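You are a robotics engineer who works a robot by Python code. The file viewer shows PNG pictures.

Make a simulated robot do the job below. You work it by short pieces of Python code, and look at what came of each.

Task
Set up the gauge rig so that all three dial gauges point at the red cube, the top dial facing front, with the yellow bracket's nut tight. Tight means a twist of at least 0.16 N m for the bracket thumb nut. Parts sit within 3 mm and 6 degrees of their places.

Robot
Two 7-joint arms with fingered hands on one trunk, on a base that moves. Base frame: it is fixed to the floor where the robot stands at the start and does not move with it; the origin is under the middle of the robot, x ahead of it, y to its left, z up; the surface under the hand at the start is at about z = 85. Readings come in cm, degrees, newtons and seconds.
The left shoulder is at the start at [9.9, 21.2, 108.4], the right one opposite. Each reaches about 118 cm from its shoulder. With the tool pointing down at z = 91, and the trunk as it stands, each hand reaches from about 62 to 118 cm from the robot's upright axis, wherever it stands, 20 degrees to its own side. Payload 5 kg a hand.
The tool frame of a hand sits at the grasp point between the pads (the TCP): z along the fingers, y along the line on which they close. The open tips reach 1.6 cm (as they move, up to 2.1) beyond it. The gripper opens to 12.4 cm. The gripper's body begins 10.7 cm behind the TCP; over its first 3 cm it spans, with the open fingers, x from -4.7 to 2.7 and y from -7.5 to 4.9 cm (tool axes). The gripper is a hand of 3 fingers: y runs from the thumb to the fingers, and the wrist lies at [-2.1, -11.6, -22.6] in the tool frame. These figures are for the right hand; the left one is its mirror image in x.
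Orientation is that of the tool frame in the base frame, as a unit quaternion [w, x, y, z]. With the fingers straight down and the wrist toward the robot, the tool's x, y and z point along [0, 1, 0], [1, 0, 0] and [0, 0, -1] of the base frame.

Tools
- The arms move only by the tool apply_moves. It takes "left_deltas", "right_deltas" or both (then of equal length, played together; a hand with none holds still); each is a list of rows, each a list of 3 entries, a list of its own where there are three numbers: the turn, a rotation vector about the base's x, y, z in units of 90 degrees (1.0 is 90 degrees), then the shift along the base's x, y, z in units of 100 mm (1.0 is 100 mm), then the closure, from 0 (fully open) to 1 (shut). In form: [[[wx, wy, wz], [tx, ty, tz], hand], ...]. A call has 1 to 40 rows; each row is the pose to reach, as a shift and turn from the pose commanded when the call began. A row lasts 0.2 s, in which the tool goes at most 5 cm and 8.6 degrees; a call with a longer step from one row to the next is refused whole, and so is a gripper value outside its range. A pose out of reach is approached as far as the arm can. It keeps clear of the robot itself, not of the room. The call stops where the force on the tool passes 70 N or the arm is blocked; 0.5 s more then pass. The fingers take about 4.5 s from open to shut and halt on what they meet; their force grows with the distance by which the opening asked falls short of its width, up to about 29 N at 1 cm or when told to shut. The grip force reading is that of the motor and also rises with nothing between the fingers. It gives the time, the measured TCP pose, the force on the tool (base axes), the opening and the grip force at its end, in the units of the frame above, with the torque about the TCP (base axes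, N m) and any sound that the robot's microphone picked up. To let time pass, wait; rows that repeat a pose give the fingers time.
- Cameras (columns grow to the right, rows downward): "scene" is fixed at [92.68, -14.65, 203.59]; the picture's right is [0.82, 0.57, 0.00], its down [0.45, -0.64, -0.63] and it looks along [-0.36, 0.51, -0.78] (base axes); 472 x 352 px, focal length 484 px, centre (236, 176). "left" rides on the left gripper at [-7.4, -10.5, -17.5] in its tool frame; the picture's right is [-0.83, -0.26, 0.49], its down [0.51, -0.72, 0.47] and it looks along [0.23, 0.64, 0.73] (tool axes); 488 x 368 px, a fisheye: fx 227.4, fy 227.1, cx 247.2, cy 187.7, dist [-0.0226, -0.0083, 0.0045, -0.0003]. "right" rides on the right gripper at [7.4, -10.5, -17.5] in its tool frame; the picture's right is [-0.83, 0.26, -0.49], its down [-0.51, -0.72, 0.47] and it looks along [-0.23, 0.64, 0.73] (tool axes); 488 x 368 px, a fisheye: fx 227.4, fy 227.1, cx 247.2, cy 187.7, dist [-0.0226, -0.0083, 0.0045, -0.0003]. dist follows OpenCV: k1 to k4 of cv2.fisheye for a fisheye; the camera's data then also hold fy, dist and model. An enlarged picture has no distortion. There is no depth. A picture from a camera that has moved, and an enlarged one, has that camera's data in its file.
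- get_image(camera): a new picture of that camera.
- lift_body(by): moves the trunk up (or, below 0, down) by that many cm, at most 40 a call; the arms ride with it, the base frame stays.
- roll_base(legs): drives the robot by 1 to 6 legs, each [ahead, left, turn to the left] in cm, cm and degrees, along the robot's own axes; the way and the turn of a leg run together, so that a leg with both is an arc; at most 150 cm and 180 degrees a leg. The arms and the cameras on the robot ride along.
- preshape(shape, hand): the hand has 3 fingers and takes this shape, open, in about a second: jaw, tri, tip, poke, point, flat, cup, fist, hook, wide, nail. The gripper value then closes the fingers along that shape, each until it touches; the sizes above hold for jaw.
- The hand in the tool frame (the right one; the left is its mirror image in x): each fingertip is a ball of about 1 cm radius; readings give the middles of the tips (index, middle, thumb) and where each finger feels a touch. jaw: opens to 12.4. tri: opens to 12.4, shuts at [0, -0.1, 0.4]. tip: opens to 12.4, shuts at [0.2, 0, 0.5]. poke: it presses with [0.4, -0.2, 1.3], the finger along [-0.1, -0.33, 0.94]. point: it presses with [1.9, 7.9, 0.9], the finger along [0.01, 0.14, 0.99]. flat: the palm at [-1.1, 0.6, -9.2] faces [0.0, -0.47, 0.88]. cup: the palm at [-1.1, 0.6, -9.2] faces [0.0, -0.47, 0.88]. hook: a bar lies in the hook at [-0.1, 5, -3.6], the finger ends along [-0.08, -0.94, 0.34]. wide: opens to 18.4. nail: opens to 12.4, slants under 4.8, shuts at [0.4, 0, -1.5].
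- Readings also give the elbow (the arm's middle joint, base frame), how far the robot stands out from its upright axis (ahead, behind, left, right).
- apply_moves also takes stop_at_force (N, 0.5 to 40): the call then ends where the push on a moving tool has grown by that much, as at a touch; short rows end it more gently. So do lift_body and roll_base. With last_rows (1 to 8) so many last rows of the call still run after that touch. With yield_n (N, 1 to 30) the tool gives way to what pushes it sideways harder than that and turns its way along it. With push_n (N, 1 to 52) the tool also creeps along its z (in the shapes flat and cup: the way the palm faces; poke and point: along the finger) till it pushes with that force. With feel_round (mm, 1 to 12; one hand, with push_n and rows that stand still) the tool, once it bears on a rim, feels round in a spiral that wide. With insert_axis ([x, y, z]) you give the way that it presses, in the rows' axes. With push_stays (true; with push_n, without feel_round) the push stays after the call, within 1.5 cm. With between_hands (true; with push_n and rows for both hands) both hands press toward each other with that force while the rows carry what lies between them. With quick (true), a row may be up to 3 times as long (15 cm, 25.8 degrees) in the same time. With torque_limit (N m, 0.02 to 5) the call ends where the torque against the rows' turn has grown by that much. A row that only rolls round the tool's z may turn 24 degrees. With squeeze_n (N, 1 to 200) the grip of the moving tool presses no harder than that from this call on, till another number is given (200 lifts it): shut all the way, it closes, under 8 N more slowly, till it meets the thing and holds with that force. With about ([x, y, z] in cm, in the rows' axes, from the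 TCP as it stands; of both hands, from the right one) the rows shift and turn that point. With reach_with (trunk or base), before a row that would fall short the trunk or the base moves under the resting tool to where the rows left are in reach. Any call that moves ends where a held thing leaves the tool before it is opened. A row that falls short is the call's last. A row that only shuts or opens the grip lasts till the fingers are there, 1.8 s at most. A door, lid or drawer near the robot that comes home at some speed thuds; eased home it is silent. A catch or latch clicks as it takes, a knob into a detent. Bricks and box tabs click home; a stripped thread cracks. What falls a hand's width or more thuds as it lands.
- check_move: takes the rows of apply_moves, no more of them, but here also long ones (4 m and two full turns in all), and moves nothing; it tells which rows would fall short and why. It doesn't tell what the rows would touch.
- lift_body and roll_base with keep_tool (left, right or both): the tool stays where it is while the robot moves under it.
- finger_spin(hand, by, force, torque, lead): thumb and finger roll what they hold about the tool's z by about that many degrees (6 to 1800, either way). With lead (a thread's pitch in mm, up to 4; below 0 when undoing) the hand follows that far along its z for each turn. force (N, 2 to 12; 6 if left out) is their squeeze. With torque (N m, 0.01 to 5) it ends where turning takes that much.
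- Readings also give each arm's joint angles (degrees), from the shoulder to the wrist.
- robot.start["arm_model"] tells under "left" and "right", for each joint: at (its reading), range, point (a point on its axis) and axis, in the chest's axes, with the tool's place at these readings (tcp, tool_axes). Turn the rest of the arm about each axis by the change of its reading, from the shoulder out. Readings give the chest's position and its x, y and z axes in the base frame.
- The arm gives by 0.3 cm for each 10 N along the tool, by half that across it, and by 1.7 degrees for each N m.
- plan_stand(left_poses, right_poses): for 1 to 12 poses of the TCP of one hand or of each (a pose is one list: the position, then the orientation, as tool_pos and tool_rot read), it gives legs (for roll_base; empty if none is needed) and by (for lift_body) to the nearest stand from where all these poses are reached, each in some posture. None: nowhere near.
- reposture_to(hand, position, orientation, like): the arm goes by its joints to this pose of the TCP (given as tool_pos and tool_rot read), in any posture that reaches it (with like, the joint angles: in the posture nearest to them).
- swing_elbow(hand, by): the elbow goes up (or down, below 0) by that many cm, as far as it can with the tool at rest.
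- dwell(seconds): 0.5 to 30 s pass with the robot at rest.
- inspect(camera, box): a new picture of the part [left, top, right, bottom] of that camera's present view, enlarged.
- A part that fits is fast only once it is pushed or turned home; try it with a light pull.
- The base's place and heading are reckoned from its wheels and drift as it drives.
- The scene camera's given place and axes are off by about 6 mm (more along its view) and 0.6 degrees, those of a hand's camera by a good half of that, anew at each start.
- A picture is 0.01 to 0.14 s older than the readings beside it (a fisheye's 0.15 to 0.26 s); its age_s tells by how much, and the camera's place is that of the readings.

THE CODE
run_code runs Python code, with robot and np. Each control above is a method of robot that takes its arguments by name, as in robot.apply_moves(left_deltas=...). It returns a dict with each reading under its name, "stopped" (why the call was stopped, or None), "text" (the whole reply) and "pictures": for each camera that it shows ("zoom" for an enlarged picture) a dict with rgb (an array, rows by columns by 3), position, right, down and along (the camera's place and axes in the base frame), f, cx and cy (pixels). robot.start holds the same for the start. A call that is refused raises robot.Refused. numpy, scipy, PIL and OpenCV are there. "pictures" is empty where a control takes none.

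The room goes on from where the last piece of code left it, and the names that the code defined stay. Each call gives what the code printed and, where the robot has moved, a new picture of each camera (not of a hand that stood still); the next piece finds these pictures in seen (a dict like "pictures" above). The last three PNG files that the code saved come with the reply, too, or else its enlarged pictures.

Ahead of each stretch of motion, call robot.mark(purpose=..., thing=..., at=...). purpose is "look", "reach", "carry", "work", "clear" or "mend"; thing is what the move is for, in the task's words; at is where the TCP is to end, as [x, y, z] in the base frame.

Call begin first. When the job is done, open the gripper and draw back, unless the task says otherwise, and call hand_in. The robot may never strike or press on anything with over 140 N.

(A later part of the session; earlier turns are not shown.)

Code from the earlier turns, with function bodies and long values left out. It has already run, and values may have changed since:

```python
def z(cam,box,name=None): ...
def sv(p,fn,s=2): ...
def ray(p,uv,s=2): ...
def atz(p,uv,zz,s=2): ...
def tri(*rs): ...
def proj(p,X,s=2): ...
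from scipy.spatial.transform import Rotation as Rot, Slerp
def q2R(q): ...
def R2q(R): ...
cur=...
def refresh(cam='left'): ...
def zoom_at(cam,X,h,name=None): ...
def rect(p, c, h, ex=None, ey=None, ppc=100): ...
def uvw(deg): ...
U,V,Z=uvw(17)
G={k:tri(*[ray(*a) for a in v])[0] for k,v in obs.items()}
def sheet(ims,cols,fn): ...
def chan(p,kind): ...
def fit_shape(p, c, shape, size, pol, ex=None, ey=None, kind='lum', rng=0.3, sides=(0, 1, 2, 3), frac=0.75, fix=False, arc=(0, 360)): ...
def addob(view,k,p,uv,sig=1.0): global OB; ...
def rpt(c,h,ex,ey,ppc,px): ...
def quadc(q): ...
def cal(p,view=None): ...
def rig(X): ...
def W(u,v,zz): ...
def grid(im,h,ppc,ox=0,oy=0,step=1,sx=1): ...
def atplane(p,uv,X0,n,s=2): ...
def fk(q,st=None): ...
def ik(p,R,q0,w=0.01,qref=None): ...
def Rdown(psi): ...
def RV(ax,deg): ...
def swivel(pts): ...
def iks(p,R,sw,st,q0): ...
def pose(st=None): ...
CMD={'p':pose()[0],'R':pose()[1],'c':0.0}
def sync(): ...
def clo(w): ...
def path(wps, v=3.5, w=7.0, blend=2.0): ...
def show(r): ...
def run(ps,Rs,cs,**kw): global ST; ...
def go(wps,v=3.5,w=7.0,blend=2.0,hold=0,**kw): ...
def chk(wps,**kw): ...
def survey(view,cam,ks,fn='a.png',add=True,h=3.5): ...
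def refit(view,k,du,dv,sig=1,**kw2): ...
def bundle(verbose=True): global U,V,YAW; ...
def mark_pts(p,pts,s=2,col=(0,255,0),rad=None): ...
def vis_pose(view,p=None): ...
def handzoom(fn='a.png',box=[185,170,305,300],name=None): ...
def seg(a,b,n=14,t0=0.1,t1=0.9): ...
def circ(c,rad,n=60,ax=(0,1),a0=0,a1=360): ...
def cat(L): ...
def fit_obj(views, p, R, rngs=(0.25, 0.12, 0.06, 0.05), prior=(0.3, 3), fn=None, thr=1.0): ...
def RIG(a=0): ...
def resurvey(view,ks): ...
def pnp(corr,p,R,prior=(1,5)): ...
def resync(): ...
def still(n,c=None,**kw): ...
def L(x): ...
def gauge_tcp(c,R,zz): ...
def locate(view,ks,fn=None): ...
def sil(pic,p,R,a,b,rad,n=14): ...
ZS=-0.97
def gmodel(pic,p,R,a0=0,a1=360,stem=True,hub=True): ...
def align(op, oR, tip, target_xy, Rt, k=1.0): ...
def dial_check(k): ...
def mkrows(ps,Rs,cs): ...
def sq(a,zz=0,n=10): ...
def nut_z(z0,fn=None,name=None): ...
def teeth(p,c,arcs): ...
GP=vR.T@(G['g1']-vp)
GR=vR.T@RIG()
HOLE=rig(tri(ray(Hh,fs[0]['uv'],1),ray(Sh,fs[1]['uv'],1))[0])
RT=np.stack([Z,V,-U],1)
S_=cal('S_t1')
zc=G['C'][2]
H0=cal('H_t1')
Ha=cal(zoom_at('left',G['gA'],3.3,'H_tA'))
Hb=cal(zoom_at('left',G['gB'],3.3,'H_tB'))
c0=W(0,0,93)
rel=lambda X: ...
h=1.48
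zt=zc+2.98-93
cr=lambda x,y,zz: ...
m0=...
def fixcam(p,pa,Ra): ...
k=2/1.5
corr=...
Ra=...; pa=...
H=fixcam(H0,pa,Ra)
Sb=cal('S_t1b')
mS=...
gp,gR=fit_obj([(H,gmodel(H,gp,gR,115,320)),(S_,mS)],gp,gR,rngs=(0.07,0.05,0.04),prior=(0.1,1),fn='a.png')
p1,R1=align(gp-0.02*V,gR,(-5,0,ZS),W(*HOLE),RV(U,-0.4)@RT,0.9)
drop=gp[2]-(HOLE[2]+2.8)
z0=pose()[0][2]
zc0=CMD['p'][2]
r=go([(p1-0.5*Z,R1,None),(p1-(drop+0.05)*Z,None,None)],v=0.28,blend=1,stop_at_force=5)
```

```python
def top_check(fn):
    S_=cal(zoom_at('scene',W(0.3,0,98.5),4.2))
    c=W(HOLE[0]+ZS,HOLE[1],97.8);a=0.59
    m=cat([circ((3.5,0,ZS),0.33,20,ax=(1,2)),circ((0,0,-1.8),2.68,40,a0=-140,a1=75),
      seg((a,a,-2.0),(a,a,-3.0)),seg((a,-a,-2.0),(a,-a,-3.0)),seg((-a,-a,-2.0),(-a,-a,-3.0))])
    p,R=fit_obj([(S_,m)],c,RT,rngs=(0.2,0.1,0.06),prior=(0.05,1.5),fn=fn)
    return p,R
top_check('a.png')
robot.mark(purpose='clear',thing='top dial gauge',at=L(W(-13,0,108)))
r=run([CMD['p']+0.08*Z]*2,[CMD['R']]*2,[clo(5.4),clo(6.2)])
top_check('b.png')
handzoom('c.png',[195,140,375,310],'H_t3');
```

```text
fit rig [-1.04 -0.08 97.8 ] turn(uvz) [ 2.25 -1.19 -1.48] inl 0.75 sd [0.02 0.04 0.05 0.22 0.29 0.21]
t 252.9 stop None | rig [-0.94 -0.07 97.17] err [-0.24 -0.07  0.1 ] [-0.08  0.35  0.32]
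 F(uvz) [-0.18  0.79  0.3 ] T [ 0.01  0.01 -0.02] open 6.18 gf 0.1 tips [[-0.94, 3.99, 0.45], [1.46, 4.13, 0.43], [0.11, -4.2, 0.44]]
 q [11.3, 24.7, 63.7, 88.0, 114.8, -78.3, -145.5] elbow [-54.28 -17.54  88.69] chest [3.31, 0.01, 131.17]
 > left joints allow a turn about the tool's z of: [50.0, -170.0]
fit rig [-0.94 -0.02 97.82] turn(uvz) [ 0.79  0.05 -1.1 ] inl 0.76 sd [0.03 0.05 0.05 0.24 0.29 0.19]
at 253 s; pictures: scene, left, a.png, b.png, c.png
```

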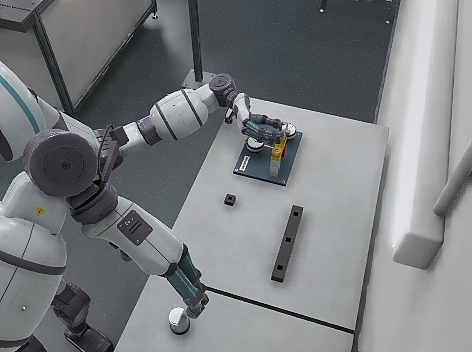

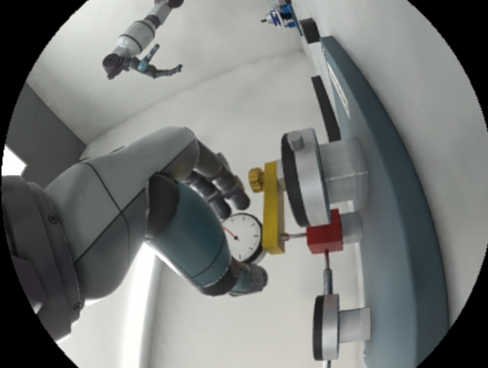

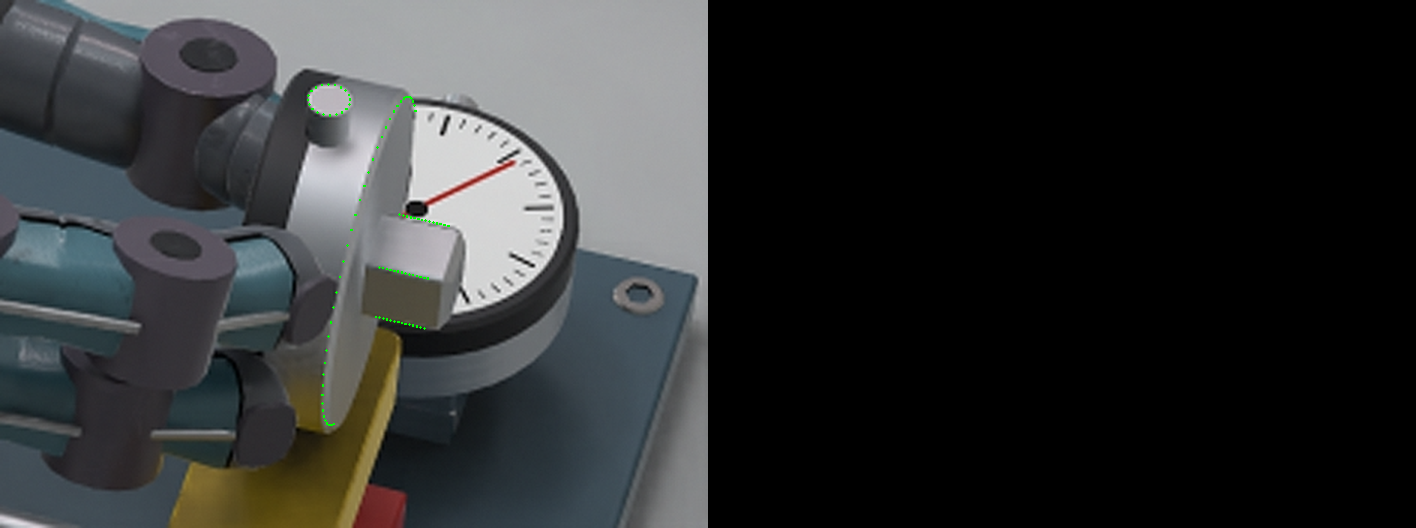

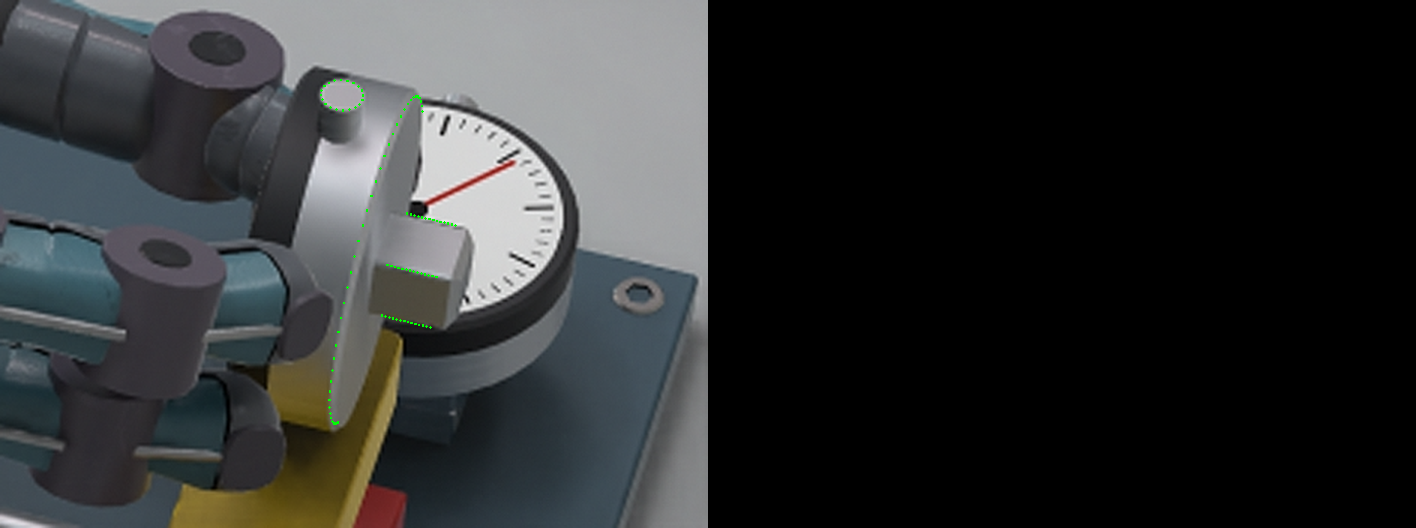

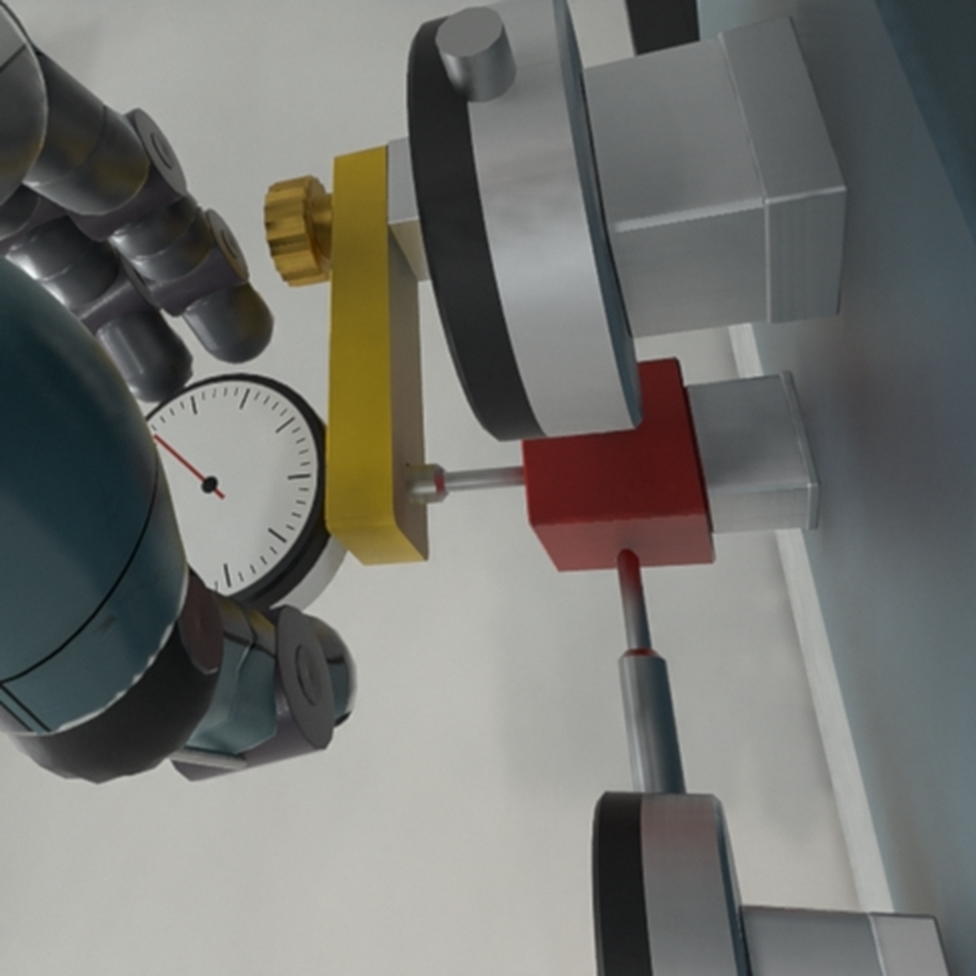

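```python
p0=CMD['p'].copy()
wp=[(p0-3.5*U+0.15*Z,None,None),(p0-8*U+4*Z,None,clo(8)),(W(-13,0,108),None,clo(10))]
c_=chk(wp,v=1.8)
if 'every row is in reach' in c_['text']:
    r=go(wp,v=1.8,blend=1.5)
top_check(None)
for kk in 'AB':
    p=cal(zoom_at('scene',G[kk]+1.8*Z,4));f=fit_shape(p,G[kk]+1.83*Z,'ci',2.5,1,rng=0.2);print(kk,rig(f['X']),rig(G[kk]),f['inl'])
refresh('left');cur['left']['cam']='left'
sv(zoom_at('scene',W(-2,0,93),11),'a.png')
sv(zoom_at('left',W(-2,0,93),12,'H_fin'),'b.png')
sv(zoom_at('left',W(0,0,93.5),5),'c.png')
```

```text
12 every row is in reach
left fingertips at the last pose, as now bent (base frame): [[35.6, 69.0, 108.6], [35.7, 69.8, 110.9], [33.4, 76.7, 106.7]]
t 255.7 stop None | rig [-13.17   0.07 108.16] err [-0.19  0.01  0.16] [-0.08  0.38  0.48]
 F(uvz) [-0.33 -0.74 -0.1 ] T [-0.01  0.   -0.01] open 10.09 gf 0.1 tips [[-0.9, 5.9, 0.46], [1.59, 5.83, 0.48], [0.04, -6.11, 0.37]]
 q [1.2, 22.1, 76.2, 105.0, 120.9, -79.7, -131.7] elbow [-62.55 -16.92  89.99] chest [3.32, 0.01, 131.16]
 > left joints allow a turn about the tool's z of: [70.0, -160.0]
fit rig [-0.94 -0.01 97.82] turn(uvz) [ 0.83  0.13 -1.08] inl 0.75 sd [0.03 0.05 0.05 0.24 0.3  0.22]
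A [-8.39  0.01 90.36] [-8.41  0.   88.53] 1.0
B [ 0.01  8.46 90.36] [ 0.    8.43 88.53] 0.45555555555555555
at 256 s; pictures: scene, left, a.png, b.png, c.png
```

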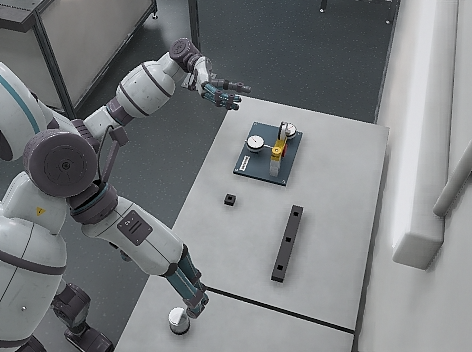

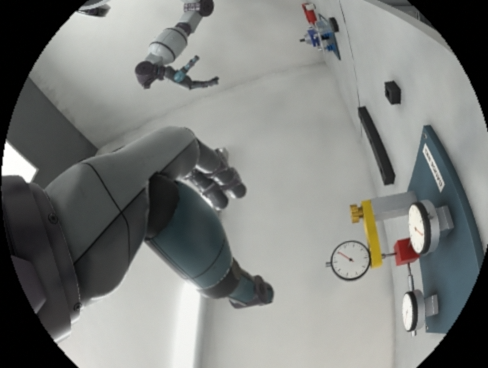

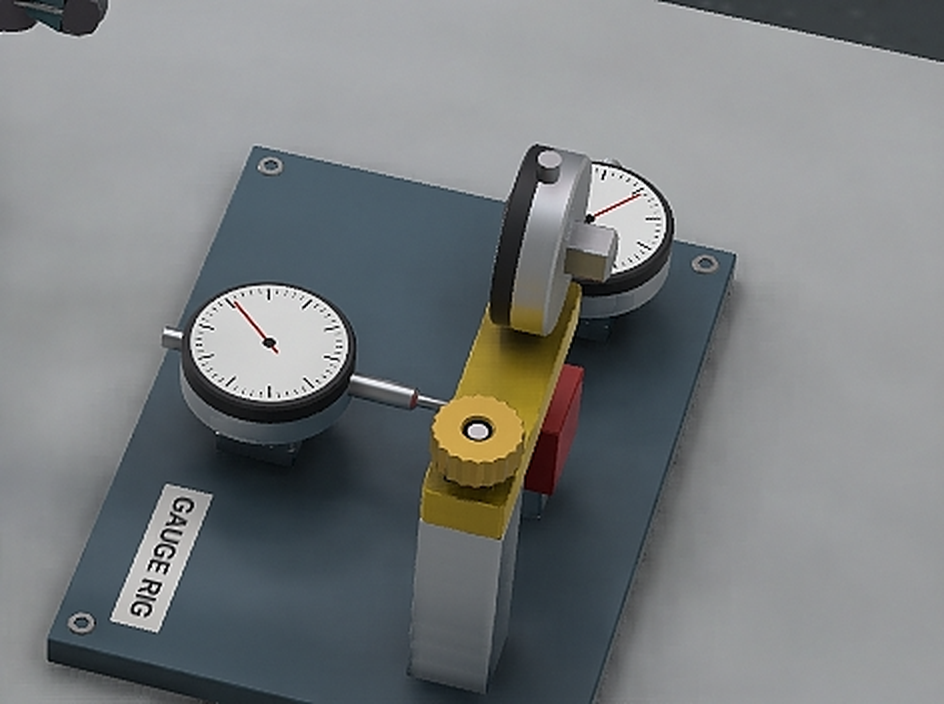

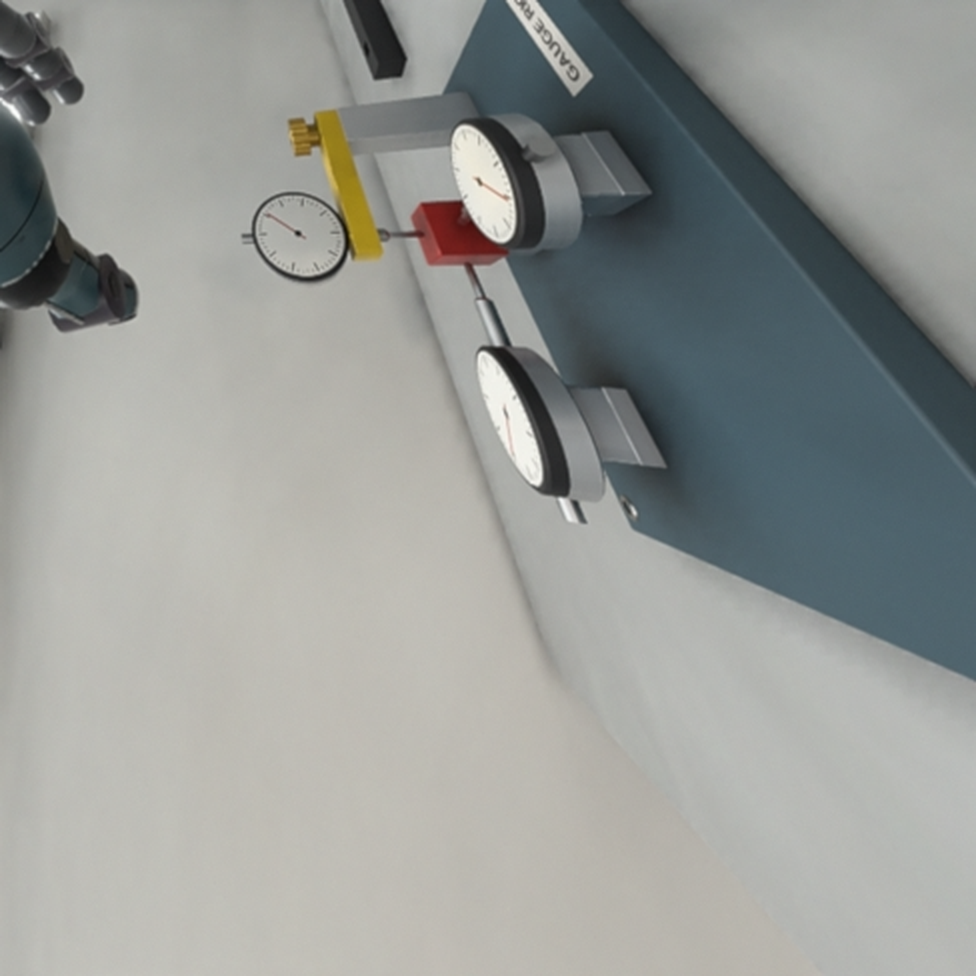

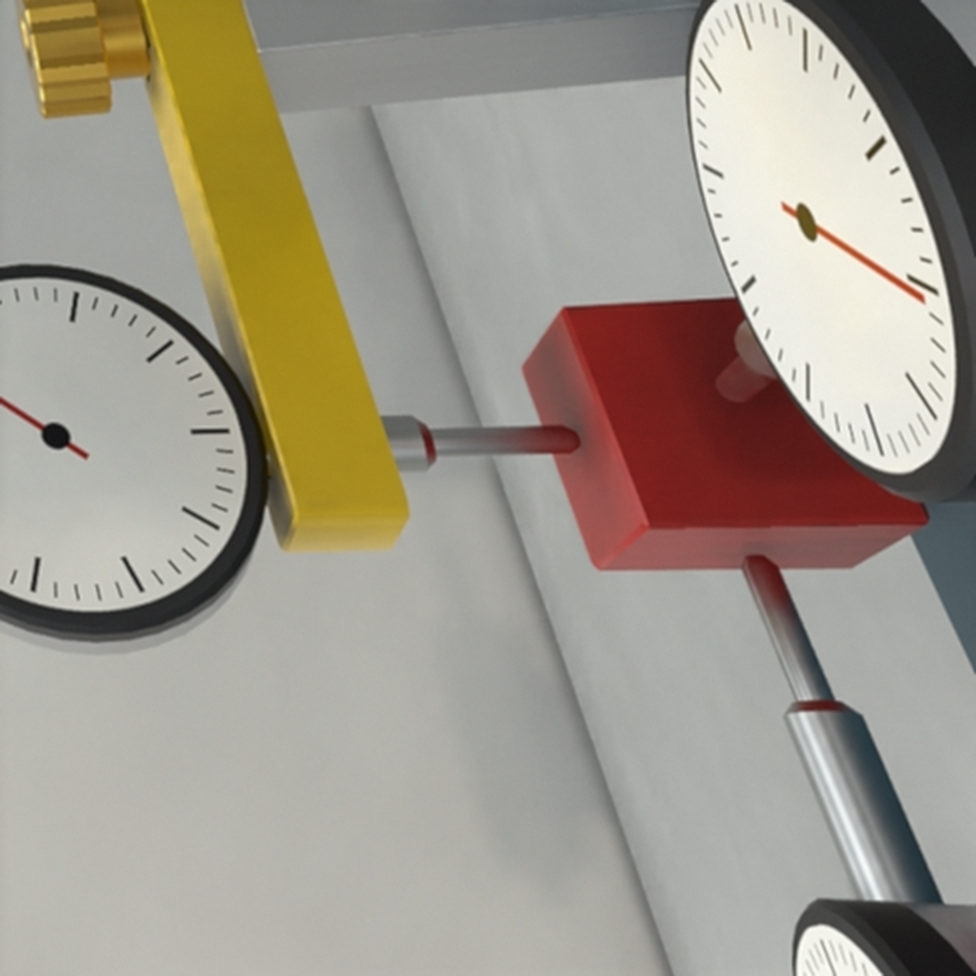

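Request:
hand_in()

```text
Handed in.
```

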